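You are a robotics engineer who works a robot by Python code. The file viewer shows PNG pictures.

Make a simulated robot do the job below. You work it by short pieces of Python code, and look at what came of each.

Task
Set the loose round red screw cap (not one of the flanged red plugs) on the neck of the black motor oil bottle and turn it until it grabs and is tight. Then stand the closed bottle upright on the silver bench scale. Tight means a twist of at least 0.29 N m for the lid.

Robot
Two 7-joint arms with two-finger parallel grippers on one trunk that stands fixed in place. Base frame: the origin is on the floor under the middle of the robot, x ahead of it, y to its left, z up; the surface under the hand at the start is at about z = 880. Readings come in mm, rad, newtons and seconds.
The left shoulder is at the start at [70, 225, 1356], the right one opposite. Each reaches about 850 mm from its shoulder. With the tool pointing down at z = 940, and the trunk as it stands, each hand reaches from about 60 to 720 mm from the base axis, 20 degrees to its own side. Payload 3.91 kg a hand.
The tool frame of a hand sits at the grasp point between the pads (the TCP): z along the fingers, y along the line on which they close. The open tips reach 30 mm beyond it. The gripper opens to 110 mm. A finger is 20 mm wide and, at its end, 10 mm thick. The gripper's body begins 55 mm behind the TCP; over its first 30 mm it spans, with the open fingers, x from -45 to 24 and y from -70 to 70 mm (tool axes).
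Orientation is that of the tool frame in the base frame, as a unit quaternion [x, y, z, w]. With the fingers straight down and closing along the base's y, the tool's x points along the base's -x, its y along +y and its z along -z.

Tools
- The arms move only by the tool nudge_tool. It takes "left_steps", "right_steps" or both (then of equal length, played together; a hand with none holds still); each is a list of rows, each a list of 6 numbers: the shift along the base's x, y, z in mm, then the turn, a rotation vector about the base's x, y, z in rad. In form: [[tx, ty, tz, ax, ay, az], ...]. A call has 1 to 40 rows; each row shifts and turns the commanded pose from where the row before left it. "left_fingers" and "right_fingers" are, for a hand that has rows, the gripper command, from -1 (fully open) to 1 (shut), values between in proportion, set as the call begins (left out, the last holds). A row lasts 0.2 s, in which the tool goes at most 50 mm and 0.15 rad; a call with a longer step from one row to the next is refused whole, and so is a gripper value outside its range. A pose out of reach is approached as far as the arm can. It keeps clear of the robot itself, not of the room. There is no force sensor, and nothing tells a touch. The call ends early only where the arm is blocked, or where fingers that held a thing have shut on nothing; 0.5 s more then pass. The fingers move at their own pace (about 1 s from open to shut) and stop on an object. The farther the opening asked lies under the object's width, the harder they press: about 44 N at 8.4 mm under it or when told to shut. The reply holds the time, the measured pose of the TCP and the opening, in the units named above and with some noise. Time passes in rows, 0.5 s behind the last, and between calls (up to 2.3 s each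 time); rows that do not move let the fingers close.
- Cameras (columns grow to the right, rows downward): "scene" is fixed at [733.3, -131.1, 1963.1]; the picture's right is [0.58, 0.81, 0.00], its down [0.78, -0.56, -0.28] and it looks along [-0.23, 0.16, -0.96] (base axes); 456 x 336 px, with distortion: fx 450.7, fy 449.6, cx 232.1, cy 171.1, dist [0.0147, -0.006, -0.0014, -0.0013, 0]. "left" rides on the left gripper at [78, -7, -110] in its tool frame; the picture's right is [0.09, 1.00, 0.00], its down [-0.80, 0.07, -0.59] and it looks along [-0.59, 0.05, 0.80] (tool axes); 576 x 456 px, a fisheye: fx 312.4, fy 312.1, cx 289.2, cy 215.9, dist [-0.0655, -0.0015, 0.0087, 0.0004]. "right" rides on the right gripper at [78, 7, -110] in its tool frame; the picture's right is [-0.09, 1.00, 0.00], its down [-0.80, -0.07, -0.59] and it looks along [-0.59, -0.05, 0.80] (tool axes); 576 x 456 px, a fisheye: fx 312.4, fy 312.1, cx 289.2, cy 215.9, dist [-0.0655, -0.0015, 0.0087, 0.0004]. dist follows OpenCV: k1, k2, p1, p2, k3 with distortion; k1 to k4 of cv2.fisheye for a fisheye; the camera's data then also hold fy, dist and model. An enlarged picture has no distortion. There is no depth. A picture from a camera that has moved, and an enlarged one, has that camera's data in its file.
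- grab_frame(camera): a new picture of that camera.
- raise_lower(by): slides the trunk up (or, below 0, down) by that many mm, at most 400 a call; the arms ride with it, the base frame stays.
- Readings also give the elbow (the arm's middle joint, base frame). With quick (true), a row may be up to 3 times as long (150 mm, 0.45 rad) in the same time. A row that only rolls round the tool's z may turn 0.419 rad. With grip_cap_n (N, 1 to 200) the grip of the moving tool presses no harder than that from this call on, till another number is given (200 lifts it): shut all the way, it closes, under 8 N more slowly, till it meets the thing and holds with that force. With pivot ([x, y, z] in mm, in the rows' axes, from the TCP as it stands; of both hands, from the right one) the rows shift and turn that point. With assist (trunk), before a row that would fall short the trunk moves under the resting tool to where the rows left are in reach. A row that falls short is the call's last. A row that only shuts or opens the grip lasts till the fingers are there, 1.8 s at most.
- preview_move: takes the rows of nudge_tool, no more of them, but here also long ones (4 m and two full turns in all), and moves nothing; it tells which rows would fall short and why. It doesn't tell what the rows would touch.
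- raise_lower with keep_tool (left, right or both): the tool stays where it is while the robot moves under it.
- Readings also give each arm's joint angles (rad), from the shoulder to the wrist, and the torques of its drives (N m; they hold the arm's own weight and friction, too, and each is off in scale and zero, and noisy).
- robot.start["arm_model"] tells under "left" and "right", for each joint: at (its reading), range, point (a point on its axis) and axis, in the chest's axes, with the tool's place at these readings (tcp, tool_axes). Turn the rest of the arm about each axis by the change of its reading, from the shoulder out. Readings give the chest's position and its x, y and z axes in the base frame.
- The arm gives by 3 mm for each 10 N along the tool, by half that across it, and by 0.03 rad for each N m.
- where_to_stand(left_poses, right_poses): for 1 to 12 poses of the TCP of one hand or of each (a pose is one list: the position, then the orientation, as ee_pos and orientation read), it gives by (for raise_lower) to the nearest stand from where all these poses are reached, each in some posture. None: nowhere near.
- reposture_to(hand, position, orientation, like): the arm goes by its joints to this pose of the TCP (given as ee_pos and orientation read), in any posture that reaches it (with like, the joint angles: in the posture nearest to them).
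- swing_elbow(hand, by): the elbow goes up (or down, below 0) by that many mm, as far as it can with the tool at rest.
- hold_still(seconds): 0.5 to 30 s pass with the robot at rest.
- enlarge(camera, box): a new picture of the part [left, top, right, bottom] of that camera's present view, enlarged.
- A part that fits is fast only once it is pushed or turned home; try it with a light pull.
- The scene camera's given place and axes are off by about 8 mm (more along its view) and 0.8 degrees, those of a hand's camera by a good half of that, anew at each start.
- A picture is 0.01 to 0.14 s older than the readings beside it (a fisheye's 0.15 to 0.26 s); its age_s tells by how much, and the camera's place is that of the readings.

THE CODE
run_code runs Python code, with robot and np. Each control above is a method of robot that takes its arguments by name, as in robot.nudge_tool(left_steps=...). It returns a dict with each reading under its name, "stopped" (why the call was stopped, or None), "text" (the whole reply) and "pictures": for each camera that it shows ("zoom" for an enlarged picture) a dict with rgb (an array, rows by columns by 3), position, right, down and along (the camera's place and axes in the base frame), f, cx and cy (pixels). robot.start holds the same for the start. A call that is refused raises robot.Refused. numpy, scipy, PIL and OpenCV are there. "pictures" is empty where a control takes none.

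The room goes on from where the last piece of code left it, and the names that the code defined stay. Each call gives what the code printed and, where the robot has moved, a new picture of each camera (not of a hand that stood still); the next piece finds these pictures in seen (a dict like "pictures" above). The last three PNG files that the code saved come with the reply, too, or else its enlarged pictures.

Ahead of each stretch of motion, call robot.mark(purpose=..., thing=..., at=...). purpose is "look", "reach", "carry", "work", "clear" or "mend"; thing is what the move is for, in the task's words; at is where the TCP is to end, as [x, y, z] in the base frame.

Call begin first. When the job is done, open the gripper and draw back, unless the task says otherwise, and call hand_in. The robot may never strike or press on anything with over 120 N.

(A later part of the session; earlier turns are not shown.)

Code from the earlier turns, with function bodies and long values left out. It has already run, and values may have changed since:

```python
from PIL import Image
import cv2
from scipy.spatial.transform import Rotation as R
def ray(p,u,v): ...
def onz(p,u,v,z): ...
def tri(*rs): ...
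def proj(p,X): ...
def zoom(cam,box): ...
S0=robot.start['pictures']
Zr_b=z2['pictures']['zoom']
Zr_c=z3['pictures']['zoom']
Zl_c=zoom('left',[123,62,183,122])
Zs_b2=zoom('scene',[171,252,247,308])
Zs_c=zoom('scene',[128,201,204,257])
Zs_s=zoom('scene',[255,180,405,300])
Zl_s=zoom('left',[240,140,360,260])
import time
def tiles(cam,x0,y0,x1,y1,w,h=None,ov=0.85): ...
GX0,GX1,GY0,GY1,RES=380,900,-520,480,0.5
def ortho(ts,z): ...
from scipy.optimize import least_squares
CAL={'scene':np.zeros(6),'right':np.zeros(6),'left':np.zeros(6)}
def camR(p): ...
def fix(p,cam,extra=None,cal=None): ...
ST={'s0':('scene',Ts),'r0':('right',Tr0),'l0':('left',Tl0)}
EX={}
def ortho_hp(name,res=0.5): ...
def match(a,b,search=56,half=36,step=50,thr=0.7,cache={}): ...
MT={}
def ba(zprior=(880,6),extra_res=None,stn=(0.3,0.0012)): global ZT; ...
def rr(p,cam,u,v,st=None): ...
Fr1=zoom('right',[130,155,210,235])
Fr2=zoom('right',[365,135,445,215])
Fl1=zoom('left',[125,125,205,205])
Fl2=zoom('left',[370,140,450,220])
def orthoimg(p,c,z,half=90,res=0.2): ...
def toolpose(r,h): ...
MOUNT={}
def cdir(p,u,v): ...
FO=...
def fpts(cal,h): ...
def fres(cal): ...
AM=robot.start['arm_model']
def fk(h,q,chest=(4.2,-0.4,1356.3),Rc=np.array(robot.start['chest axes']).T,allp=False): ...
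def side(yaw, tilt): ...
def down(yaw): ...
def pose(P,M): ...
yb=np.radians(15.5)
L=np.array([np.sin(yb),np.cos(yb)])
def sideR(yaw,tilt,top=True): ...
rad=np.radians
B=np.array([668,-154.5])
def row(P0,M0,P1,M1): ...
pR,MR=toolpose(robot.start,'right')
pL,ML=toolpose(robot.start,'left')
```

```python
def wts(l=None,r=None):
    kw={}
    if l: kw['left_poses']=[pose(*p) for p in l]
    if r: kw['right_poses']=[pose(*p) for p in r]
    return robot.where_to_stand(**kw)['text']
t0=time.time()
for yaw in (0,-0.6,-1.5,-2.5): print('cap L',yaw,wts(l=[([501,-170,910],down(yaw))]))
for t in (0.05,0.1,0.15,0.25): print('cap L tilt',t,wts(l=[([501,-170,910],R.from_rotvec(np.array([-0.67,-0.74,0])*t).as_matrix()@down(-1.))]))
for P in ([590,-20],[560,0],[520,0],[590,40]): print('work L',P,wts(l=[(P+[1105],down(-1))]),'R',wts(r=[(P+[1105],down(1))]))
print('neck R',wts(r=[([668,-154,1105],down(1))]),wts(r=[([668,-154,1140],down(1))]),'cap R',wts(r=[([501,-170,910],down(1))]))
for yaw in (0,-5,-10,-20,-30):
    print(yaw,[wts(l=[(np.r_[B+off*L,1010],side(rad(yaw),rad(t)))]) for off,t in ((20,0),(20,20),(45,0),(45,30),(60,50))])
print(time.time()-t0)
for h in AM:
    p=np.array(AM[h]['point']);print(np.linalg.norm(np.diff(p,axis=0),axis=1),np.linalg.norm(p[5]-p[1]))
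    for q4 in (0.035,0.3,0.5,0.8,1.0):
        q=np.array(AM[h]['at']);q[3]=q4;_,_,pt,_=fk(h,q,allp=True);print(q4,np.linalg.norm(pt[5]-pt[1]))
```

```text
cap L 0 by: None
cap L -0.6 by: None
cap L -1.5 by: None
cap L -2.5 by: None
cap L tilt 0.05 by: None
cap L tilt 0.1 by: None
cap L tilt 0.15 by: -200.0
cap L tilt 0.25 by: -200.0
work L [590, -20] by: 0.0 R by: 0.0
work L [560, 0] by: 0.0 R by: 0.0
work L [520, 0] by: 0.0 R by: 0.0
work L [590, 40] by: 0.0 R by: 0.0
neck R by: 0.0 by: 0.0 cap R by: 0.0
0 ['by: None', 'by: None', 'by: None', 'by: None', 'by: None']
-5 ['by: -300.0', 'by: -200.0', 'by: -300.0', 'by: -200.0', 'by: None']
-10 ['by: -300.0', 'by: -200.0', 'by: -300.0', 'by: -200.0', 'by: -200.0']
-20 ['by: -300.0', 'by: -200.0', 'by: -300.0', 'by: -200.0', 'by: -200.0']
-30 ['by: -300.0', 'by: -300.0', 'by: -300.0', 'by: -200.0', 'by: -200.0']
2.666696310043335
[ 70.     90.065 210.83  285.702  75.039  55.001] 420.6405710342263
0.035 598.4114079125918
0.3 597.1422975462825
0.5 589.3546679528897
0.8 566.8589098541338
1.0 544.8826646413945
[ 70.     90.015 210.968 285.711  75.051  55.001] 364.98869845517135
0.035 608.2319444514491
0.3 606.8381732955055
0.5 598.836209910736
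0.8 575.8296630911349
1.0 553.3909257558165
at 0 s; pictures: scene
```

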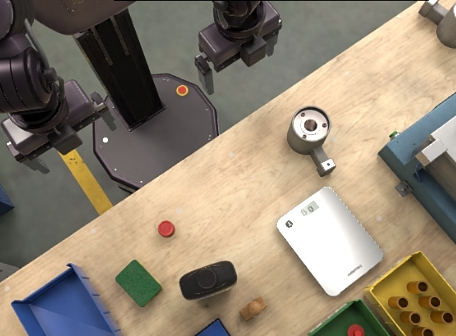

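```python
def ik(h,P,M,dz,q0,wmid=0.0,wq0=0.0):
    lo,hi=np.array(AM[h]['range']).T;ch=np.array([4.2+6,-0.4-1,1356.3+dz-2]);mid=(lo+hi)/2;hw=(hi-lo)/2
    def f(q):
        p,m=fk(h,q,ch);u=(q-mid)/hw;u[6]*=0.3
        return np.r_[(p-P),200*R.from_matrix(m@M.T).as_rotvec(),wmid*u**4,wq0*(q-q0)]
    s=least_squares(f,np.clip(q0,lo+1e-3,hi-1e-3),bounds=(lo,hi),max_nfev=60)
    return s.x,np.linalg.norm(s.fun[:6]),fk(h,s.x,ch,allp=True)[2][3]
def ikbest(h,P,M,dz,seeds):
    out=[ik(h,np.array(P,float),M,dz,np.array(s,float),wmid=2) for s in seeds];lo,hi=np.array(AM[h]['range']).T
    return min(out,key=lambda o:o[1]+np.max(np.abs((o[0]-(lo+hi)/2)/(hi-lo)*2)[:6]))
def lean(az,t):
    # wrist leans towards azimuth az (from +x, ccw); camera on that side
    u=np.array([np.cos(az),np.sin(az),0]);z=-np.array([0,0,1])*np.cos(t)-u*np.sin(t);x=u*np.cos(t)-np.array([0,0,1])*np.sin(t)
    return np.stack([x,np.cross(z,x),z],1)
for az in (90,105,120,138,155):
    print(az,[wts(l=[([501,-170,910],lean(rad(az),t))]) for t in (0.08,0.12,0.16,0.2,0.25)])
sl=[[1.5,0,-1.5,0.8,-1.4,1.2,2.5],[1.2,0,-1.0,0.8,1.4,-1.2,0],[1.2,0,-1.5,0.8,1.4,-1.2,0]]
for dz in (-120,-160,-200,-250):
    print('dz',dz)
    for az,t in ((105,0.2),(138,0.2)): print('  L cap',az,t,*ikbest('left',[501,-170,910],lean(rad(az),t),dz,sl[:1]))
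    for az in (140,-40): print('  L work',az,*ikbest('left',[560,10,1105],lean(rad(az),0.2),dz,[sl[0],[1.8,0,-1.8,0.8,-1.4,1.5,0]]))
sr=[[a,0.4,b,0.8,c,d,e] for a in (1.2,) for b in (-1.2,) for c,d in ((0,1.2),(0,-1.2)) for e in (-1.5,1.5)]
for dz in (-160,-200):
  for top,tilt in ((True,15),(True,30),(False,30)):
    print('dz',dz,top,tilt)
    for P,yw in ((np.r_[B-25*L,1000],15.5),([545,-10,1000],35),([725,116,1020],55)):
        print('  R',*ikbest('right',P,sideR(rad(yw),rad(tilt),top),dz,sr))
```

```text
90 ['by: None', 'by: -200.0', 'by: -200.0', 'by: -200.0', 'by: -200.0']
105 ['by: None', 'by: -200.0', 'by: -200.0', 'by: -200.0', 'by: -200.0']
120 ['by: None', 'by: -200.0', 'by: -200.0', 'by: -200.0', 'by: -200.0']
138 ['by: None', 'by: None', 'by: -200.0', 'by: -200.0', 'by: -200.0']
155 ['by: None', 'by: None', 'by: None', 'by: -100.0', 'by: None']
dz -120
  L cap 105 0.2 [ 1.589 -0.251 -1.87   0.998 -1.119  0.183  1.567] 0.04475413815998064 [ 361.369  131.22  1233.851]
  L cap 138 0.2 [ 1.588 -0.275 -1.858  1.026 -1.161  0.051  2.174] 0.04953149852877413 [ 359.072  124.445 1233.552]
  L work 140 [ 2.183  0.19  -2.058  1.437 -1.1    0.536  2.171] 0.010210456698150292 [ 324.722  263.69  1397.92 ]
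  L work -40 [ 2.183 -0.336 -2.566  0.906 -1.269  1.251 -1.293] 0.7020324930885855 [ 313.946  115.136 1381.456]
dz -160
  L cap 105 0.2 [ 1.715 -0.243 -1.9    1.066 -1.107  0.288  1.646] 0.04165165439956204 [ 360.079  133.808 1229.254]
  L cap 138 0.2 [ 1.724 -0.271 -1.895  1.093 -1.148  0.174  2.255] 0.047318619532911596 [ 357.064  125.616 1231.438]
  L work 140 [ 2.274  0.165 -2.084  1.401 -1.111  0.643  2.159] 0.012135080371037794 [ 309.793  256.35  1380.098]
  L work -40 [ 2.254 -0.337 -2.566  0.896 -1.343  1.3   -1.374] 7.833297508677722 [ 302.902  114.829 1357.816]
dz -200
  L cap 105 0.2 [ 1.835 -0.239 -1.921  1.11  -1.093  0.393  1.705] 0.04019050954666276 [ 354.375  135.097 1222.689]
  L cap 138 0.2 [ 1.851 -0.27  -1.919  1.138 -1.133  0.29   2.313] 0.04621446097757041 [ 350.372  126.125 1226.504]
  L work 140 [ 2.36   0.129 -2.118  1.346 -1.124  0.757  2.134] 0.015319035348248213 [ 294.086  246.001 1359.718]
  L work -40 [ 2.356 -0.315 -2.566  0.948 -1.292  1.346 -1.337] 16.947440920850447 [ 286.669  120.879 1341.789]
dz -250
  L cap 105 0.2 [ 1.977 -0.239 -1.943  1.137 -1.076  0.527  1.757] 0.04037636433349496 [ 342.072  135.034 1211.014]
  L cap 138 0.2 [ 2.    -0.272 -1.941  1.165 -1.115  0.433  2.361] 0.04652775537507465 [ 336.701  125.738 1216.006]
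  L work 140 [ 2.46   0.065 -2.183  1.249 -1.14   0.915  2.084] 0.02288449106661233 [ 273.73   227.406 1330.46 ]
  L work -40 [ 2.475 -0.284 -2.566  1.002 -1.205  1.396 -1.269] 30.172928010197364 [ 264.868  129.782 1317.969]
dz -160 True 15
  R [ 1.221  0.824 -1.277  1.107 -0.672  0.87  -2.311] 0.0007083948927300711 [ 282.228 -432.836 1125.235]
  R [ 0.746  0.874 -1.012  1.978 -0.311 -0.142 -2.052] 0.0021504530300179925 [ 222.86  -444.879 1050.676]
  R [ 1.144  0.21  -1.274  1.209 -0.132 -0.409 -1.966] 0.0010175401473001616 [ 348.677 -269.581 1076.625]
dz -160 True 30
  R [ 1.442  0.807 -1.493  1.134 -0.8    0.748 -2.281] 0.0016744377802727108 [ 295.762 -428.669 1167.541]
  R [ 0.98   0.83  -1.067  1.96  -0.666 -0.253 -1.821] 0.0009407440674405606 [ 259.85  -435.274 1082.547]
  R [ 1.316  0.147 -1.289  1.1   -0.536 -0.438 -1.719] 0.0019783494052465172 [ 366.889 -250.643 1124.391]
dz -160 False 30
  R [ 1.442  0.807 -1.493  1.134 -0.8    0.747  0.861] 0.0016731375895540188 [ 295.724 -428.71  1167.547]
  R [ 0.98   0.83  -1.068  1.96  -0.666 -0.253  1.321] 0.0009417593664065055 [ 259.893 -435.25  1082.572]
  R [ 1.316  0.147 -1.29   1.1   -0.536 -0.438  1.423] 0.0019818086749760185 [ 366.907 -250.586 1124.446]
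dz -200 True 15
  R [ 1.291  0.857 -1.285  1.162 -0.68   0.861 -2.239] 0.0007229276113464118 [ 279.751 -440.025 1101.732]
  R [ 0.806  0.881 -0.956  2.023 -0.404 -0.172 -1.96 ] 0.0025805813650316227 [ 230.387 -446.798 1021.967]
  R [ 1.216  0.225 -1.259  1.249 -0.214 -0.445 -1.895] 0.0008923878342185355 [ 355.938 -274.075 1057.24 ]
dz -200 True 30
  R [ 1.534  0.824 -1.524  1.165 -0.817  0.766 -2.22 ] 0.0019438665453063505 [ 293.81  -432.411 1147.51 ]
  R [ 1.098  0.838 -1.073  1.985 -0.74  -0.231 -1.705] 0.003016271231655246 [ 270.129 -437.093 1065.775]
  R [ 1.404  0.149 -1.292  1.111 -0.618 -0.427 -1.635] 0.0020637577009229116 [ 371.852 -251.263 1110.15 ]
dz -200 False 30
  R [ 1.534  0.824 -1.524  1.166 -0.817  0.766  0.922] 0.0019425296632687638 [ 293.775 -432.448 1147.518]
  R [ 1.152  0.855 -1.14   1.988 -0.705 -0.217  1.459] 0.0012642048730343413 [ 271.237 -440.286 1076.532]
  R [ 1.404  0.149 -1.292  1.11  -0.618 -0.427  1.507] 0.0020675615644214483 [ 371.866 -251.201 1110.208]
at 0 s; pictures: scene
```

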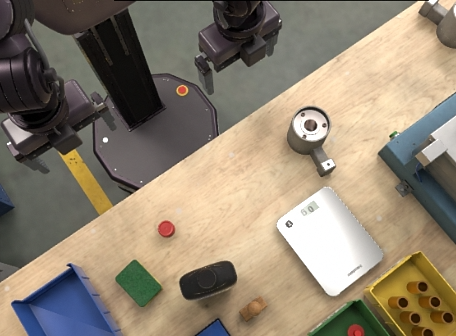

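```python
Rpre=(np.r_[B-120*L,1040],sideR(yb,rad(25),False))
for az in (60,90,120,150,180):
    print(az,[wts(l=[([501,-170,910],lean(rad(az),t))],r=[Rpre]) for t in (0,0.04,0.08,0.12,0.16)])
for dz in (-80,-120,-160,-200,-250):
    print('dz',dz)
    for az,t in ((105,0),(105,0.06),(105,0.12)): print('  L cap',az,t,*ikbest('left',[501,-170,910],lean(rad(az),t),dz,sl[:1]))
```

```text
60 ['by: None', 'by: None', 'by: None', 'by: None', 'by: None']
90 ['by: None', 'by: None', 'by: None', 'by: -200.0', 'by: -200.0']
120 ['by: None', 'by: None', 'by: None', 'by: -200.0', 'by: -200.0']
150 ['by: None', 'by: None', 'by: None', 'by: None', 'by: -100.0']
180 ['by: None', 'by: None', 'by: None', 'by: None', 'by: None']
dz -80
  L cap 105 0 [ 1.31  -0.401 -1.493  0.589 -1.407 -0.28   1.212] 14.264067207991499 [ 335.118   88.709 1206.643]
  L cap 105 0.06 [ 1.323 -0.401 -1.53   0.587 -1.375 -0.219  1.214] 5.232805489806339 [ 335.802   88.668 1209.403]
  L cap 105 0.12 [ 1.484 -0.372 -1.903  0.77  -1.179  0.171  1.459] 0.09977741982625091 [ 346.412   97.499 1244.239]
dz -120
  L cap 105 0 [ 1.467 -0.401 -1.657  0.676 -1.421 -0.026  1.341] 11.837598866610879 [ 342.21    88.72  1204.991]
  L cap 105 0.06 [ 1.495 -0.401 -1.724  0.69  -1.369  0.062  1.366] 2.694500520371287 [ 342.88    88.866 1211.006]
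  L cap 105 0.12 [ 1.618 -0.352 -1.945  0.88  -1.166  0.283  1.56 ] 0.08287904255692329 [ 350.712  103.425 1240.116]
dz -160
  L cap 105 0 [ 1.596 -0.401 -1.727  0.735 -1.435  0.135  1.409] 10.347145129222962 [ 343.885   88.875 1198.17 ]
  L cap 105 0.06 [ 1.652 -0.401 -1.842  0.778 -1.342  0.273  1.471] 1.2278971917930563 [ 343.632   89.324 1210.908]
  L cap 105 0.12 [ 1.746 -0.34  -1.973  0.957 -1.15   0.392  1.635] 0.07490908418464864 [ 349.245  106.754 1234.838]
dz -200
  L cap 105 0 [ 1.723 -0.401 -1.782  0.783 -1.437  0.287  1.457] 9.88597039036083 [ 341.494   89.062 1191.08 ]
  L cap 105 0.06 [ 1.803 -0.401 -1.929  0.853 -1.298  0.456  1.555] 0.8230738609464016 [ 338.674   89.818 1209.568]
  L cap 105 0.12 [ 1.868 -0.335 -1.995  1.008 -1.131  0.502  1.691] 0.07145533976547291 [ 343.026  108.302 1227.655]
dz -250
  L cap 105 0 [ 1.895 -0.401 -1.87   0.843 -1.405  0.499  1.514] 10.797619051516369 [ 332.031   89.466 1184.423]
  L cap 105 0.06 [ 1.96  -0.401 -1.979  0.9   -1.269  0.624  1.607] 1.4468411537998411 [ 327.39    90.163 1199.017]
  L cap 105 0.12 [ 2.013 -0.337 -2.024  1.04  -1.103  0.645  1.741] 0.07175805117560308 [ 329.685  108.083 1215.212]
at 0 s; pictures: scene
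```

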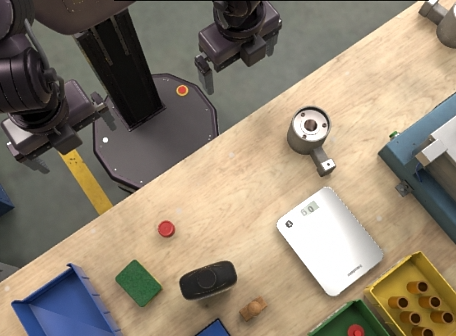

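```python
def o2ray(st,col,row_):
    t=ST[st][1][0];P=np.array([GX0+row_,GY0+col,878.]);u,v=proj(t,P)[0];return rr(t,ST[st][0],u,v,st)
print('bin rim',tri(o2ray('r0',100,96),o2ray('l0',65,81)))
print('sponge',tri(o2ray('r0',245,153),o2ray('l0',235,141),o2ray('s0',259,141)))
print('metal',tri(o2ray('r0',841,130),o2ray('l0',805,105),o2ray('s0',813,79)))
print('metal arm',tri(o2ray('r0',788,262),o2ray('l0',772,244),o2ray('s0',780,224)))
for uv in ((578,263),(748,263),(748,484),(578,484)):
    o,d=o2ray('s0',*uv);print('scale',o+d*(896-o[2])/d[2])
# bottle side profile: rectify the right view on the bottle's mid plane
N=np.array([np.cos(yb),-np.sin(yb)])
p=fix(Zr_b,'right',EX['r0']);im=(255*(Zr_b['rgb']/255.)**0.6).astype(np.uint8).copy()
def outline(c,yaw,z,a=56.5,b=28.5,n=4.5):
    t=np.linspace(0,2*np.pi,120);u=a*np.sign(np.cos(t))*np.abs(np.cos(t))**(2/n);v=b*np.sign(np.sin(t))*np.abs(np.sin(t))**(2/n)
    return np.c_[c[0]+u*np.sin(yaw)+v*np.cos(yaw),c[1]+u*np.cos(yaw)-v*np.sin(yaw),np.full(120,z)]
for z in (880,980,1010,1040):
    cv2.polylines(im,[proj(p,outline(B,yb,z)).round().astype(np.int32)],True,(0,255,255),1)
for z in (1067,1087): cv2.polylines(im,[proj(p,outline(B,yb,z,17,17,2)).round().astype(np.int32)],True,(255,255,0),1)
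Image.fromarray(im).resize((864,864)).save('a.png')
p=fix(Zs_b2,'scene');im=(255*(Zs_b2['rgb']/255.)**0.6).astype(np.uint8).copy()
cv2.polylines(im,[proj(p,outline(B,yb,1030)).round().astype(np.int32)],True,(0,255,255),1)
Image.fromarray(im).resize((912,668)).save('b.png')
lo,hi=np.array(AM['left']['range']).T
for W in ([560,10],[540,20],[520,20],[500,0]):
    print(W)
    q=np.array([2.3,0.2,-2.1,1.3,-1.1,0.7,2.5])
    for az in (170,80,-10,-55,-100):
        q,e,el=ik('left',np.array(W+[1110.]),lean(rad(az),0.14),-200,q,wmid=2);print('  ',az,q,round(e,2),el)
    print('  R',*ikbest('right',np.r_[np.array(W)-12*np.array([.57,.82]),1010],sideR(rad(35),rad(8)),-200,sr))
print(wts(r=[(np.r_[B-12*L,1010],sideR(yb,rad(8))),([733,121,1030],sideR(rad(55),rad(8))),([533,10,1010],sideR(rad(35),rad(8)))]))
```

```text
bin rim (array([ 455.391, -384.84 ,  947.72 ]), [0.5, 0.5])
sponge (array([ 522.231, -266.526,  902.044]), [2.1, 0.9, 1.6])
metal (array([477.186, 252.271, 964.329]), [0.7, 0.9, 0.3])
metal arm (array([607.997, 233.103, 933.578]), [0.0, 0.1, 0.0])
scale [642.223  46.922 896.   ]
scale [642.155 214.938 896.   ]
scale [860.73 215.24 896.  ]
scale [860.878  47.148 896.   ]
[560, 10]
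   170 [ 2.407  0.002 -2.214  1.266 -1.157  0.857  2.62 ] 0.03 [ 285.591  208.96  1368.954]
   80 [ 2.363 -0.001 -2.273  1.157 -1.118  1.075  0.993] 0.03 [ 295.379  208.581 1358.88 ]
   -10 [ 2.37  -0.267 -2.566  0.967 -1.157  1.392 -0.712] 5.27 [ 287.326  134.638 1348.034]
   -55 [ 2.364 -0.326 -2.566  0.93  -1.308  1.326 -1.61 ] 6.56 [ 284.364  117.817 1342.656]
   -100 [ 2.441 -0.287 -2.524  1.068 -1.132  1.213 -2.186] 0.11 [ 271.302  128.103 1361.312]
  R [ 0.834  0.874 -1.057  1.993 -0.21  -0.116 -2.003] 0.008511235307725061 [ 234.548 -444.759 1023.519]
[540, 20]
   170 [ 2.442  0.076 -2.179  1.392 -1.154  0.818  2.667] 0.02 [ 277.617  230.801 1376.918]
   80 [ 2.395  0.085 -2.219  1.289 -1.126  1.014  1.033] 0.02 [ 288.259  233.78  1366.65 ]
   -10 [ 2.451 -0.201 -2.536  1.13  -1.028  1.361 -0.573] 0.09 [ 273.921  153.288 1368.858]
   -55 [ 2.477 -0.263 -2.558  1.135 -1.07   1.324 -1.377] 0.11 [ 265.597  135.6   1369.81 ]
   -100 [ 2.48  -0.197 -2.421  1.195 -1.185  1.121 -2.175] 0.07 [ 266.599  152.606 1375.189]
  R [ 0.793  0.874 -1.045  2.056 -0.2   -0.171 -2.021] 0.009410690139542531 [ 229.305 -444.712 1017.324]
[520, 20]
   170 [ 2.471  0.118 -2.145  1.486 -1.15   0.796  2.723] 0.02 [ 270.474  242.94  1382.536]
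   80 [ 2.42   0.139 -2.174  1.392 -1.123  0.974  1.089] 0.02 [ 281.826  249.529 1371.656]
   -10 [ 2.478 -0.142 -2.443  1.219 -1.104  1.29  -0.578] 0.07 [ 269.291  169.016 1377.55 ]
   -55 [ 2.507 -0.205 -2.463  1.225 -1.137  1.255 -1.374] 0.08 [ 260.711  150.939 1379.616]
   -100 [ 2.516 -0.142 -2.354  1.3   -1.189  1.074 -2.119] 0.05 [ 259.622  167.707 1385.277]
  R [ 0.759  0.907 -1.042  2.125 -0.179 -0.203 -2.029] 0.010970825041649788 [ 219.494 -451.402 1017.522]
[500, 0]
   170 [ 2.488  0.101 -2.103  1.531 -1.139  0.794  2.801] 0.02 [ 266.091  237.25  1386.598]
   80 [ 2.431  0.137 -2.12   1.451 -1.109  0.952  1.175] 0.02 [ 278.784  248.445 1374.627]
   -10 [ 2.498 -0.132 -2.364  1.275 -1.106  1.259 -0.503] 0.05 [ 264.165  170.744 1382.314]
   -55 [ 2.533 -0.202 -2.391  1.276 -1.133  1.236 -1.298] 0.07 [ 254.044  150.621 1384.837]
   -100 [ 2.542 -0.151 -2.299  1.347 -1.176  1.072 -2.041] 0.05 [ 252.495  164.37  1389.962]
  R [ 0.702  1.007 -1.014  2.206 -0.152 -0.18  -2.023] 0.012595312648166936 [ 196.434 -470.31  1028.097]
by: -300.0
at 0 s; pictures: scene, a.png, b.png
```

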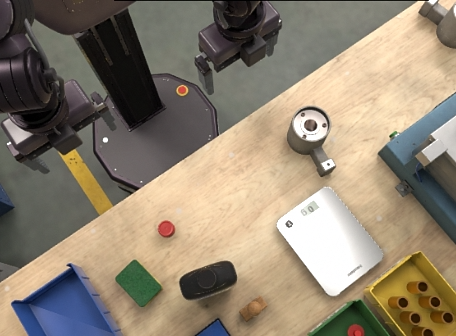

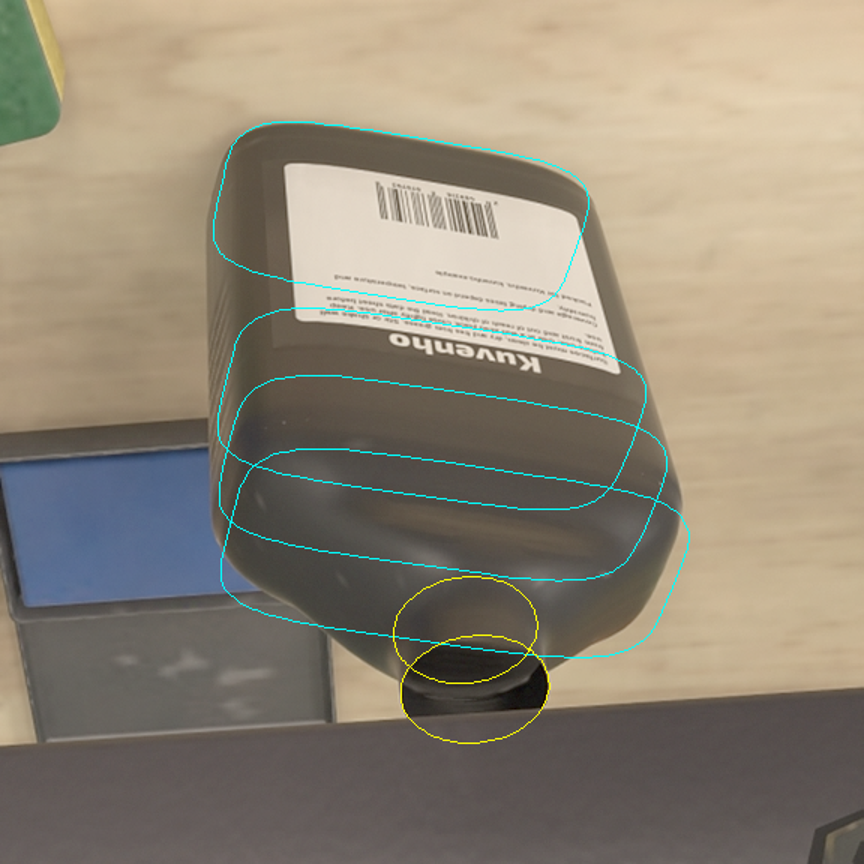

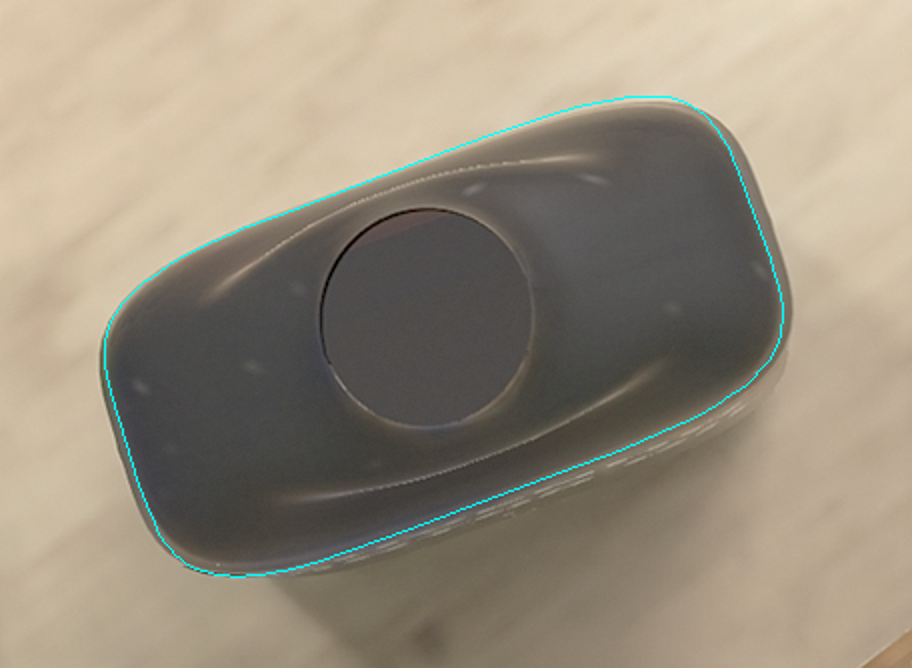

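```python
def RP(c,yawd,tiltd,z,off=16,top=True):
    y=rad(yawd);return (np.r_[np.array(c,float)-off*np.array([np.sin(y),np.cos(y)]),z],sideR(y,rad(tiltd),top))
for tilt in (8,15,22):
    print(tilt,'pre',wts(r=[RP(B,15.5,tilt,1030,120)]),'grasp',wts(r=[RP(B,15.5,tilt,1000)]),'work',[wts(r=[RP([530,20],y,tilt,1000)]) for y in (16,30,45)])
    for c in ([750,130],[735,120]): print('   scale',c,[(y,wts(r=[RP(c,y,tilt,1020)])) for y in (30,45,55,70,85)])
print([wts(l=[([530,20,1110],lean(rad(az),0.14)),([501,-170,910],lean(rad(110),0.14))]) for az in (170,80,-10,-55,-100)])
```

```text
8 pre by: -300.0 grasp by: -300.0 work ['by: 0.0', 'by: 0.0', 'by: 0.0']
   scale [750, 130] [(30, 'by: -300.0'), (45, 'by: -300.0'), (55, 'by: -300.0'), (70, 'by: -300.0'), (85, 'by: -300.0')]
   scale [735, 120] [(30, 'by: -300.0'), (45, 'by: -300.0'), (55, 'by: -300.0'), (70, 'by: -300.0'), (85, 'by: -300.0')]
15 pre by: -200.0 grasp by: -300.0 work ['by: 0.0', 'by: 0.0', 'by: 0.0']
   scale [750, 130] [(30, 'by: -300.0'), (45, 'by: -300.0'), (55, 'by: -300.0'), (70, 'by: -300.0'), (85, 'by: -300.0')]
   scale [735, 120] [(30, 'by: -300.0'), (45, 'by: -300.0'), (55, 'by: -300.0'), (70, 'by: -300.0'), (85, 'by: -200.0')]
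22 pre by: -200.0 grasp by: -300.0 work ['by: 0.0', 'by: 0.0', 'by: 0.0']
   scale [750, 130] [(30, 'by: -200.0'), (45, 'by: -200.0'), (55, 'by: -200.0'), (70, 'by: -200.0'), (85, 'by: -200.0')]
   scale [735, 120] [(30, 'by: -200.0'), (45, 'by: -200.0'), (55, 'by: -200.0'), (70, 'by: -200.0'), (85, 'by: -200.0')]
['by: -200.0', 'by: -200.0', 'by: -100.0', 'by: -100.0', 'by: -200.0']
at 0 s; pictures: scene
```

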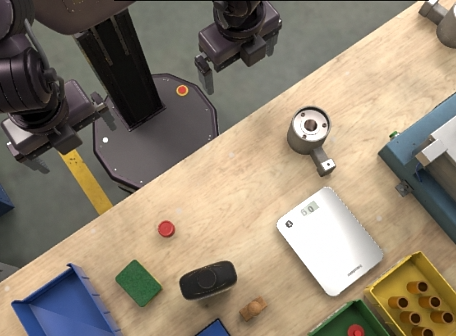

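```python
DZ=-180
Ppre,Mg=RP(B,15.5,8,1025,140)
q,e,el=ik('right',Ppre,Mg,DZ,np.array([1.3,0.95,-1.3,1.05,-0.65,1.05,-2.3]),wmid=2);print(q,e,el)
def show(r,hs=('left','right')):
    print('t',r['time'],'stopped',r['stopped'],'chest',r['chest position'])
    for h in hs: print(' ',h,*[np.array(r[h+k]) for k in ('_ee_pos','_orientation','_gripper_width','_joint angles','_joint torques')])
tgt=Ppre-[0,0,DZ]
robot.mark(purpose='reach',thing='black motor oil bottle',at=[float(v) for v in tgt])
r=robot.reposture_to(hand='right',position=pose(tgt,Mg)[:3],orientation=pose(tgt,Mg)[3:],like=[float(v) for v in q]);show(r);print(r['text'])
```

```text
[ 1.253  1.024 -1.294  1.083 -0.676  1.157 -2.322] 0.0022148310304777865 [ 241.128 -471.958 1125.923]
t 6.6 stopped None chest [4.8, -2.1, 1356.6]
  left [ 435.8   83.7 1330.4] [ 0.     1.     0.001 -0.001] 110.1 [ 2.491  0.387 -1.957  1.738 -1.463  0.824  2.798] [12.03  1.68  4.31 -5.87 -0.07  0.04  0.04]
  right [ 630.2 -289.5 1205.4] [ 0.603  0.456  0.521 -0.397] 110.2 [ 1.269  1.035 -1.328  1.101 -0.618  1.157 -2.272] [17.64  3.27  7.96  1.84  1.46  0.76 -0.01]
time: 6.6
left_ee_pos: [435.8, 83.7, 1330.4]
left_orientation: [0.0, 1.0, 0.001, -0.001]
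left_gripper_width: 110.1
left_joint angles: [2.491, 0.387, -1.957, 1.738, -1.463, 0.824, 2.798]
left_joint torques: [12.03, 1.68, 4.31, -5.87, -0.07, 0.04, 0.04]
left_elbow: [246.9, 322.9, 1575.4]
right_ee_pos: [630.2, -289.5, 1205.4]
right_orientation: [0.603, 0.456, 0.521, -0.397]
right_gripper_width: 110.2
right_joint angles: [1.269, 1.035, -1.328, 1.101, -0.618, 1.157, -2.272]
right_joint torques: [17.64, 3.27, 7.96, 1.84, 1.46, 0.76, -0.01]
right_elbow: [233.1, -472.3, 1312.2]
trunk travel left (down, up): [-851.0, 89.0]
chest position: [4.8, -2.1, 1356.6]
chest axes: [[1.0, 0.0, -0.0042], [0.0, 1.0, 0.0014], [0.0042, -0.0014, 1.0]]
at 7 s; pictures: scene, right
```

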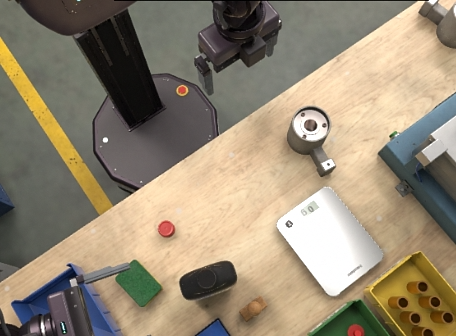

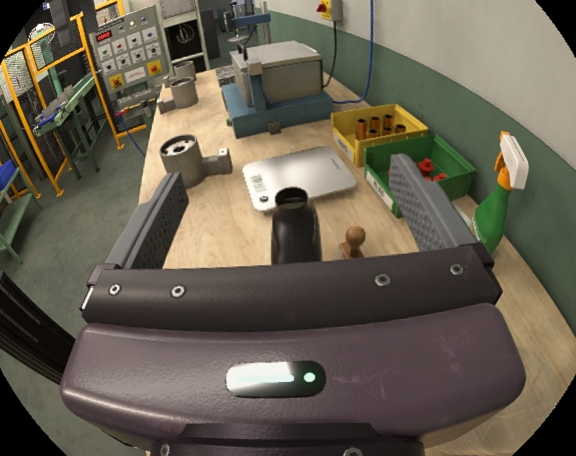

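```python
ST['r1']=('right',tiles('right',150,130,410,270,120))
OH={n:ortho_hp(n) for n in ST}
for a in ('s0','r0','l0'): MT[a,'r1']=match(a,'r1',search=24,thr=0.6)
ba(extra_res=fres)
Zr_n=zoom('right',[255,170,330,245])
print('cap',tri(rr(Zr_c,'right',289.5,283,'r0'),rr(Zl_c,'left',308,327,'l0'),rr(Zs_c,'scene',227,162)))
print('T',tri(rr(Zs_s,'scene',114,122),rr(Zl_s,'left',171,168,'l0')))
Image.fromarray((255*(Zr_n['rgb']/255.)**0.6).astype(np.uint8)).save('a.png')
```

```text
s0 r0 206 med 0.17
s0 l0 223 med 0.13
r0 l0 226 med 0.19
s0 r1 84 med 0.14
r0 r1 71 med 0.22
l0 r1 79 med 0.24
scene [-9.334 -2.274 -4.52 ] [-0.194  0.013  0.127] sd [0.7 0.6 1.1] [0.03 0.03 0.05]
right [ 0.538 -0.151 -0.793] [0.171 0.494 0.138] sd [0.3 0.2 0.6] [0.05 0.05 0.06]
left [0.156 3.507 7.951] [-0.361 -0.284  0.411] sd [0.3 0.3 0.6] [0.07 0.07 0.07]
ZT 879.5602316055231 0.5536226994940907
cap (array([ 500.447, -169.695,  899.539]), [0.1, 0.4, 0.5])
T (array([664.091,  74.514, 898.556]), [0.2, 0.2])
at 7 s; pictures: a.png
```

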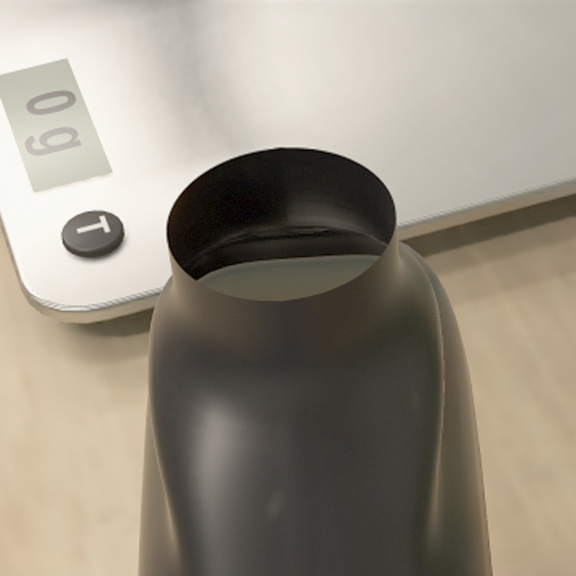

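```python
def edgefit(views,c0,r0,sector=None,span=6,n=72,show_=None,fixr=False,fixz=False,key=None):
    # fit a level circle to picture edges; views = fixed pictures
    from scipy.ndimage import map_coordinates,gaussian_filter
    x=np.r_[c0,r0].astype(float);t=np.linspace(0,2*np.pi,n,endpoint=False)
    circ=lambda x,t:np.c_[x[0]+x[3]*np.cos(t),x[1]+x[3]*np.sin(t),np.full(len(t),x[2])]
    G=[gaussian_filter((key or (lambda a:np.log(a.mean(2)+8)))(p['rgb'].astype(float)),1.0) for p in views]
    for sp in (span,span/2,2.5):
        obs=[]
        for p,g in zip(views,G):
            uv=proj(p,circ(x,t));tg=proj(p,circ(x,t+0.01))-uv;nn=np.c_[tg[:,1],-tg[:,0]];nn/=np.linalg.norm(nn,axis=1)[:,None]
            s=np.arange(-sp,sp+.01,0.25);pts=uv[:,None]+nn[:,None]*s[None,:,None]
            pr=np.abs(np.gradient(map_coordinates(g,[pts[...,1],pts[...,0]],order=1),axis=1));k=pr.argmax(1)
            w=np.minimum(pr.max(1)/np.median(pr.max(1)),1.2)*((k>0)&(k<len(s)-1))
            obs.append((pts[np.arange(n),k],nn,w))
        f=lambda y:np.concatenate([((proj(p,circ(y,t))-e)*nn).sum(1)*w for p,(e,nn,w) in zip(views,obs)]+[np.full(50,(y[3]-r0)*100*fixr),np.full(50,(y[2]-c0[2])*100*fixz)])
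        s_=least_squares(f,x,loss='soft_l1',f_scale=0.5);x=s_.x
    if show_:
        ims=[]
        for p in views:
            im=(255*(p['rgb']/255.)**0.6).astype(np.uint8).copy()
            for u in proj(p,circ(x,t)): cv2.circle(im,tuple(int(v) for v in u.round()),1,(0,255,255),-1)
            ims.append(cv2.resize(im,(int(im.shape[1]*576/im.shape[0]),576)))
        Image.fromarray(np.hstack(ims)).save(show_)
    return x,np.median(np.abs(s_.fun[:-100]))
X,_=tri(rr(Zs_b2,'scene',213,159),rr(Zr_n,'right',281,222,'r1'));print(X,_)
NK,_=edgefit([fix(Zs_b2,'scene'),fix(Zr_n,'right',EX['r1'])],X,17,show_='a.png');print(NK,_)
robot.mark(purpose='reach',thing='black motor oil bottle',at=[float(v) for v in Ppre])
r=robot.raise_lower(by=DZ);show(r)
```

```text
[ 666.367 -154.617 1088.947] [0.2, 0.2]
[ 666.074 -154.605 1089.189   16.89 ] 0.05818845913310017
t 9.4 stopped None chest [3.4, -0.5, 1176.3]
  left [ 434.9   83.6 1150.7] [ 0.     1.     0.001 -0.001] 110.1 [ 2.492  0.387 -1.957  1.738 -1.463  0.824  2.796] [11.73  1.7   4.12 -6.01  0.03 -0.14 -0.02]
  right [ 629.3 -289.8 1026.1] [ 0.603  0.455  0.521 -0.397] 110.2 [ 1.262  1.026 -1.306  1.091 -0.658  1.154 -2.304] [17.72  2.53  7.77  1.21  1.55  0.95 -0.02]
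at 9 s; pictures: scene, right, left, a.png
```

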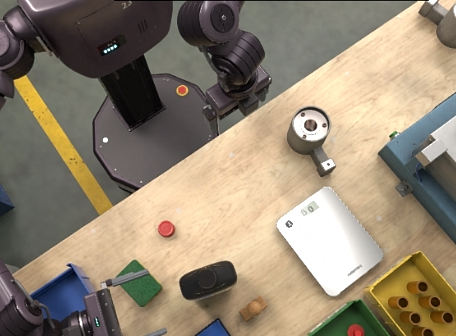

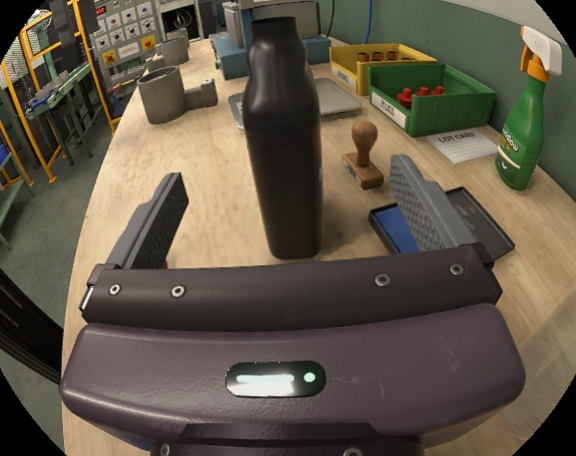

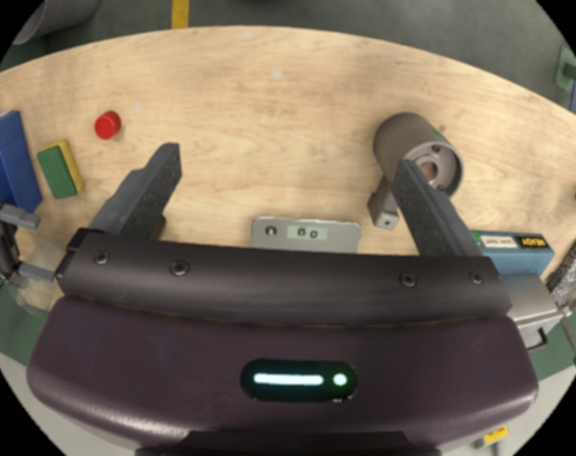

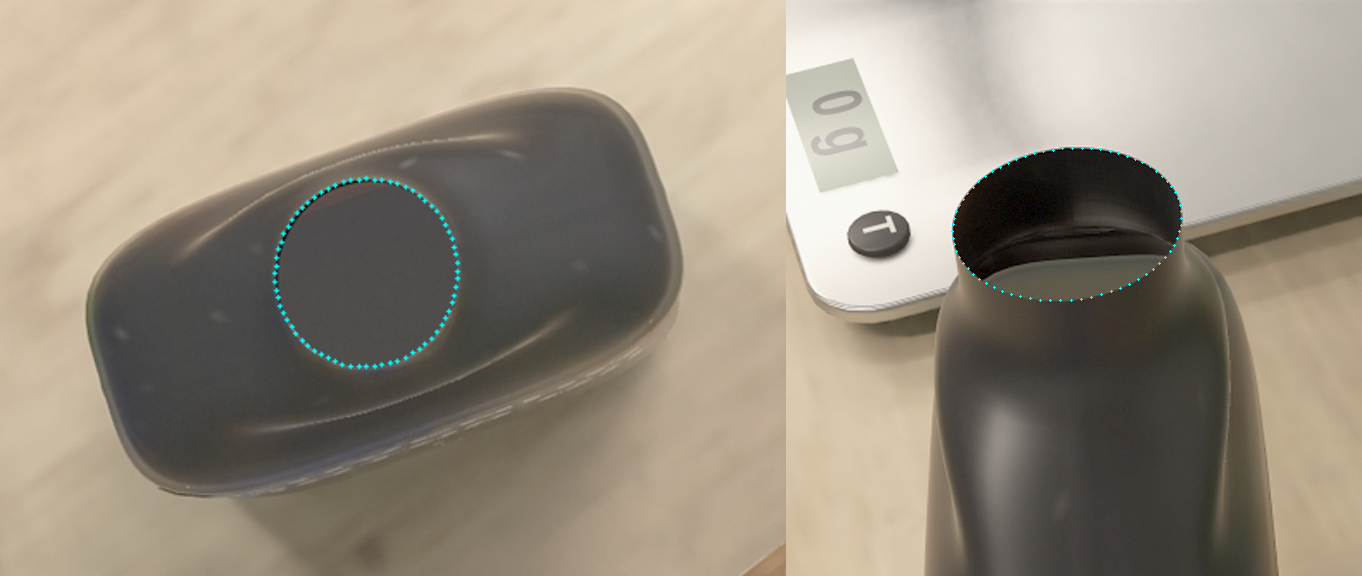

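```python
ST['l1']=('left',tiles('left',70,30,400,220,150))
ST['r2']=('right',tiles('right',120,100,400,260,150))
OH={n:ortho_hp(n) for n in ST}
for b in ('l1','r2'):
    for a in ('s0','r0'): MT[a,b]=match(a,b,search=24,thr=0.65)
ba(extra_res=fres)
Zl_c1=zoom('left',[83,100,133,150]);Zr_n2=zoom('right',[225,0,325,100])
Image.fromarray((255*(Zr_n2['rgb']/255.)**0.6).astype(np.uint8)).save('b.png')
CP,e=edgefit([fix(Zs_c,'scene'),fix(Zr_c,'right',EX['r0']),fix(Zl_c1,'left',EX['l1'])],[500.4,-169.7,898.5],19,show_='a.png');print('cap',CP,e)
print('cap',tri(rr(Zr_c,'right',289.5,283,'r0'),rr(Zl_c,'left',308,327,'l0'),rr(Zs_c,'scene',227,162)))
NK,_=edgefit([fix(Zs_b2,'scene'),fix(Zr_n,'right',EX['r1']),fix(Zr_n2,'right',EX['r2'])],NK[:3],17);print(NK,_)
pL,ML=toolpose(r,'left');ML=down(0)
for az in (100,115,130):
  for t in (0.08,0.10,0.12,0.14,0.17):
    Mc=lean(rad(az),t)
    rows=[row(pL,ML,[500,-168,970],Mc),[0,-2,-58,0,0,0]]
    print(az,t,robot.preview_move(left_steps=rows)['text'][:170])
```

```text
s0 r0 206 med 0.17
s0 l0 223 med 0.13
r0 l0 226 med 0.19
s0 r1 84 med 0.15
r0 r1 71 med 0.22
l0 r1 79 med 0.26
s0 l1 108 med 0.11
r0 l1 114 med 0.17
s0 r2 75 med 0.14
r0 r2 75 med 0.22
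scene [-8.979 -2.226 -4.706] [-0.173 -0.004  0.1  ] sd [0.6 0.5 0.9] [0.02 0.03 0.04]
right [ 0.573 -0.122 -0.9  ] [0.169 0.481 0.113] sd [0.2 0.2 0.6] [0.04 0.04 0.05]
left [0.281 3.742 7.712] [-0.364 -0.322  0.365] sd [0.3 0.3 0.5] [0.05 0.05 0.06]
ZT 879.4908454032267 0.40788954913343745
cap [ 500.377 -169.6    900.087   18.988] 0.31079600082357717
cap (array([ 500.263, -169.501,  899.469]), [0.1, 0.4, 0.5])
[ 665.858 -154.763 1089.697   16.822] 0.3403122455128339
100 0.08 left hand would fall short: row 1, 2 (row 1: the arm would meet the robot's body; short by 32.0 mm and 0.14 rad; no clear posture reaches the last pose from here; it does
100 0.1 left hand would fall short: row 1 (row 1: the arm would meet the robot's body; short by 26.0 mm and 0.122 rad; another posture of the arm reaches the last pose; with assi
100 0.12 left hand would fall short: row 1 (row 1: the arm would meet the robot's body; short by 18.0 mm and 0.087 rad; another posture of the arm reaches the last pose; with assi
100 0.14 left hand would fall short: row 1 (row 1: the arm would meet the robot's body; short by 11.0 mm and 0.052 rad; another posture of the arm reaches the last pose; with assi
100 0.17 every row is in reach
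115 0.08 left hand would fall short: row 1, 2 (row 1: the arm would meet the robot's body; short by 29.0 mm and 0.105 rad; no clear posture reaches the last pose from here; it doe
115 0.1 left hand would fall short: row 1 (row 1: the arm would meet the robot's body; short by 24.0 mm and 0.087 rad; another posture of the arm reaches the last pose; with assi
115 0.12 left hand would fall short: row 1 (row 1: the arm would meet the robot's body; short by 16.0 mm and 0.052 rad; another posture of the arm reaches the last pose; with assi
115 0.14 left hand would fall short: row 1 (row 1: the arm would meet the robot's body; short by 9.0 mm and 0.035 rad; another posture of the arm reaches the last pose; with assis
115 0.17 every row is in reach
130 0.08 left hand would fall short: row 1, 2 (row 1: the arm would meet the robot's body; short by 31.0 mm and 0.087 rad; no clear posture reaches the last pose from here; it doe
130 0.1 left hand would fall short: row 1 (row 1: the arm would meet the robot's body; short by 21.0 mm and 0.052 rad; another posture of the arm reaches the last pose; with assi
130 0.12 left hand would fall short: row 1 (row 1: the arm would meet the robot's body; short by 17.0 mm and 0.052 rad; another posture of the arm reaches the last pose; with assi
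130 0.14 left hand would fall short: row 1 (row 1: the arm would meet the robot's body; short by 10.0 mm and 0.035 rad; another posture of the arm reaches the last pose; with assi
130 0.17 every row is in reach
at 9 s; pictures: scene, b.png, a.png
```

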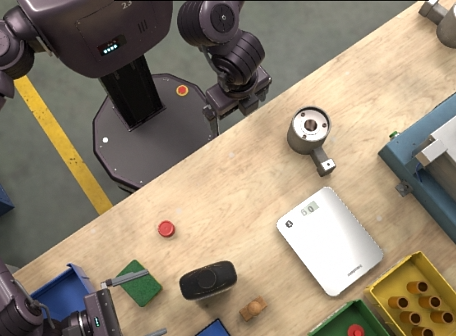

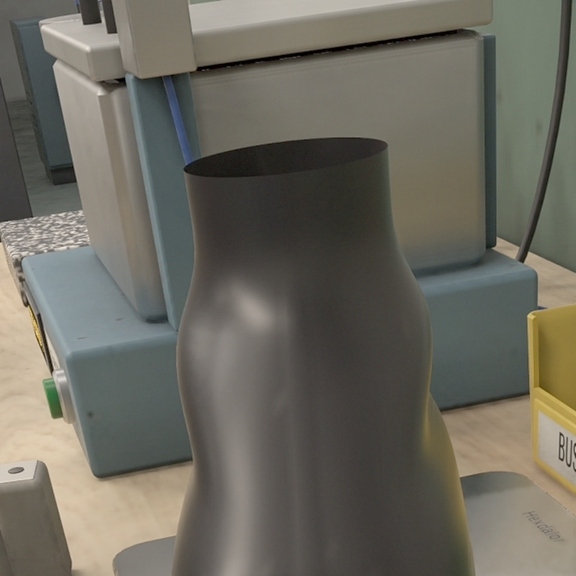

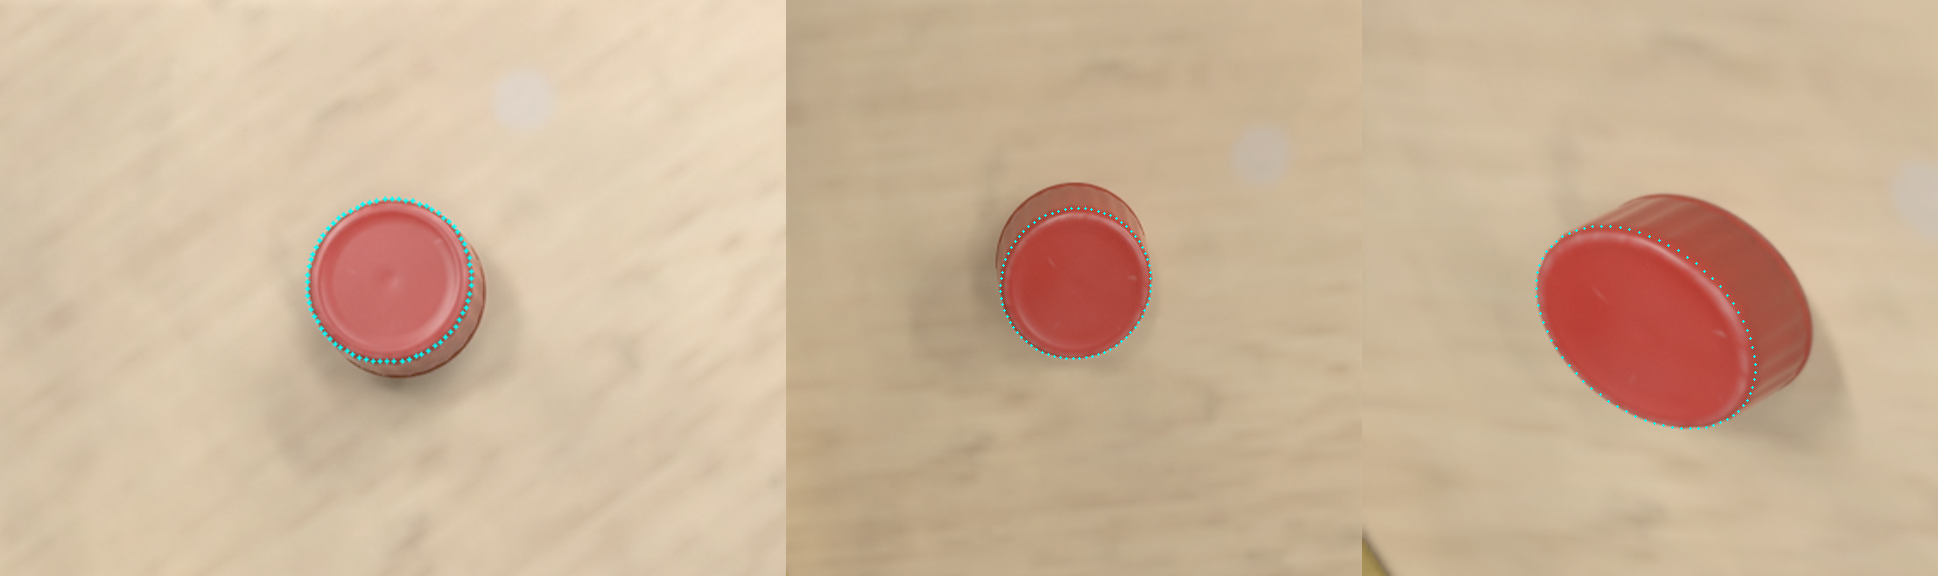

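```python
CAPXY=np.array([500.3,-169.6]);B=NK[:2].copy()
def cappose(azd,t,zc=890.,dz_tool=22.):
    M=lean(rad(azd),t);return np.r_[CAPXY,zc]-M[:,2]*dz_tool,M
for az in (105,115,125):
  for t in (0.10,0.12,0.135,0.15):
    P,M=cappose(az,t);u=np.array([np.cos(rad(az)),np.sin(rad(az)),0]);Pp=P+[0,0,45]+u*22
    rows=[row(pL,ML,Pp,M),row(Pp,M,P,M)]
    print(az,t,robot.preview_move(left_steps=rows)['text'][:130])
t=0.135
for W,zw in (([540,20],1122),([520,20],1122),([520,0],1122),([500,10],1122)):
  for az0 in (180,170):
    ps=[(pL,ML)]+[(np.r_[W,zw-22]-lean(rad(a),t)[:,2]*22,lean(rad(a),t)) for a in np.arange(az0,-151,-10)]
    rows=[row(*a,*b) for a,b in zip(ps[:-1],ps[1:])]
    print(W,az0,len(rows),robot.preview_move(left_steps=rows)['text'][:200])
```

```text
105 0.1 left hand would fall short: row 2 (row 2: the arm would meet the robot's body; short by 22.0 mm and 0.0 rad; another posture of th
105 0.12 every row is in reach
105 0.135 every row is in reach
105 0.15 every row is in reach
115 0.1 left hand would fall short: row 2 (row 2: the arm would meet the robot's body; short by 20.0 mm and 0.0 rad; another posture of th
115 0.12 every row is in reach
115 0.135 every row is in reach
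115 0.15 every row is in reach
125 0.1 left hand would fall short: row 2 (row 2: the arm would meet the robot's body; short by 28.0 mm and 0.0 rad; another posture of th
125 0.12 left hand would fall short: row 2 (row 2: the arm would meet the robot's body; short by 6.0 mm and 0.0 rad; another posture of the
125 0.135 every row is in reach
125 0.15 every row is in reach
[540, 20] 180 34 left hand would fall short: row 23, 24, 25, 26, 27, 28, 29, 30, 31, 32, 33, 34 (row 23: the arm would meet the robot's body; short by 0.0 mm and 0.122 rad; another posture of the arm reaches the last 
[540, 20] 170 33 left hand would fall short: row 22, 23, 24, 25, 26, 27, 28, 29, 30, 31, 32, 33 (row 22: the arm would meet the robot's body; short by 0.0 mm and 0.122 rad; another posture of the arm reaches the last 
[520, 20] 180 34 every row is in reach
[520, 20] 170 33 every row is in reach
[520, 0] 180 34 left hand would fall short: row 24, 25, 26, 27, 28, 29, 30, 31, 32, 33, 34 (row 24: the arm would meet the robot's body; short by 0.0 mm and 0.157 rad; another posture of the arm reaches the last pose
[520, 0] 170 33 left hand would fall short: row 23, 24, 25, 26, 27, 28, 29, 30, 31, 32, 33 (row 23: the arm would meet the robot's body; short by 0.0 mm and 0.175 rad; another posture of the arm reaches the last pose
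[500, 10] 180 34 every row is in reach
[500, 10] 170 33 every row is in reach
at 9 s; pictures: scene
```

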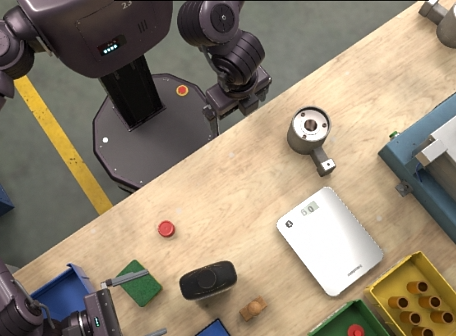

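```python
from scipy.spatial.transform import Slerp
from scipy.interpolate import PchipInterpolator
def tcp(h,p=None):
    p=p or robot.grab_frame(camera=h)['pictures'][h]
    M=camR(p)@MOUNT[h][1].T;U,_,V=np.linalg.svd(M);M=U@V
    return p['position']-M@MOUNT[h][0],M
g=robot.grab_frame(camera='left');print(g['text'],g.keys())
for h in ('left','right'):
    P,M=tcp(h);print(h,P,R.from_matrix(M).as_quat())
def path(ps,n,ease=True):
    P=np.array([p for p,_ in ps],float);Rs=R.from_matrix(np.array([m for _,m in ps]))
    d=np.maximum(np.linalg.norm(np.diff(P,axis=0),axis=1),250*(Rs[1:]*Rs[:-1].inv()).magnitude())+1e-6;s=np.r_[0,np.cumsum(d)];s/=s[-1]
    u=np.linspace(0,1,n+1)
    if ease: u=0.25*u+0.75*(1-np.cos(np.pi*u))/2
    u=np.clip(u,0,1);Pi=PchipInterpolator(s,P)(u);Mi=Slerp(s,Rs)(u).as_matrix()
    return [row(Pi[i],Mi[i],Pi[i+1],Mi[i+1]) for i in range(n)]
def gw(w): return float(1-2*w/110)
def fl(P): return [round(float(v),1) for v in P]
W=np.array([520,50.])
ps=[tcp('right'),RP(B,15.5,8,1005,14),RP(B,15.5,8,1025,14),RP(W,35,8,1025,14),RP(W,35,8,1005,14),RP(W,35,8,1055,14),RP([752,130],55,8,1055,14),RP([752,130],55,8,1024,14),RP([752,130],55,8,1050,140)]
print(robot.preview_move(right_steps=[row(*a,*b) for a,b in zip(ps[:-1],ps[1:])])['text'])
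AZ,LEAN=110,0.13
Pc,Mc=cappose(AZ,LEAN,891.5,22.5);u=np.array([np.cos(rad(AZ)),np.sin(rad(AZ)),0]);Pp=Pc+[0,0,40]+u*20
rows=path([tcp('left'),(Pp,Mc)],13);print(np.abs(rows).max(0),robot.preview_move(left_steps=rows+[row(Pp,Mc,Pc,Mc)])['text'])
robot.mark(purpose='reach',thing='red screw cap',at=fl(Pc))
r=robot.nudge_tool(left_steps=rows,left_fingers=gw(62));show(r);print(Pp,r['pictures'].keys())
```

```text
taken dict_keys(['stopped', 'text', 'taken', 'pictures'])
left [ 434.736   84.225 1151.362] [ 0.     1.     0.001 -0.   ]
right [ 630.14 -289.44 1026.38] [ 0.603  0.455  0.521 -0.397]
every row is in reach
[ 6.329 25.467 21.658  0.009  0.012  0.134] every row is in reach
t 13.0 stopped None chest [6.2, -1.3, 1176.7]
  left [ 491.5 -149.5  952.8] [ 0.572  0.818 -0.038  0.052] 62.2 [ 2.093 -0.26  -2.155  1.278 -0.843  0.628  2.032] [14.66  5.91  3.93 -5.68  0.06 -0.12  0.  ]
  right [ 630.2 -290.3 1024.6] [ 0.602  0.456  0.52  -0.399] 110.2 [ 1.26   1.028 -1.302  1.096 -0.66   1.148 -2.302] [18.41  3.02  8.25  2.    1.45  0.8  -0.05]
[ 492.462 -148.065  953.81 ] dict_keys([])
at 13 s; pictures: scene, left
```

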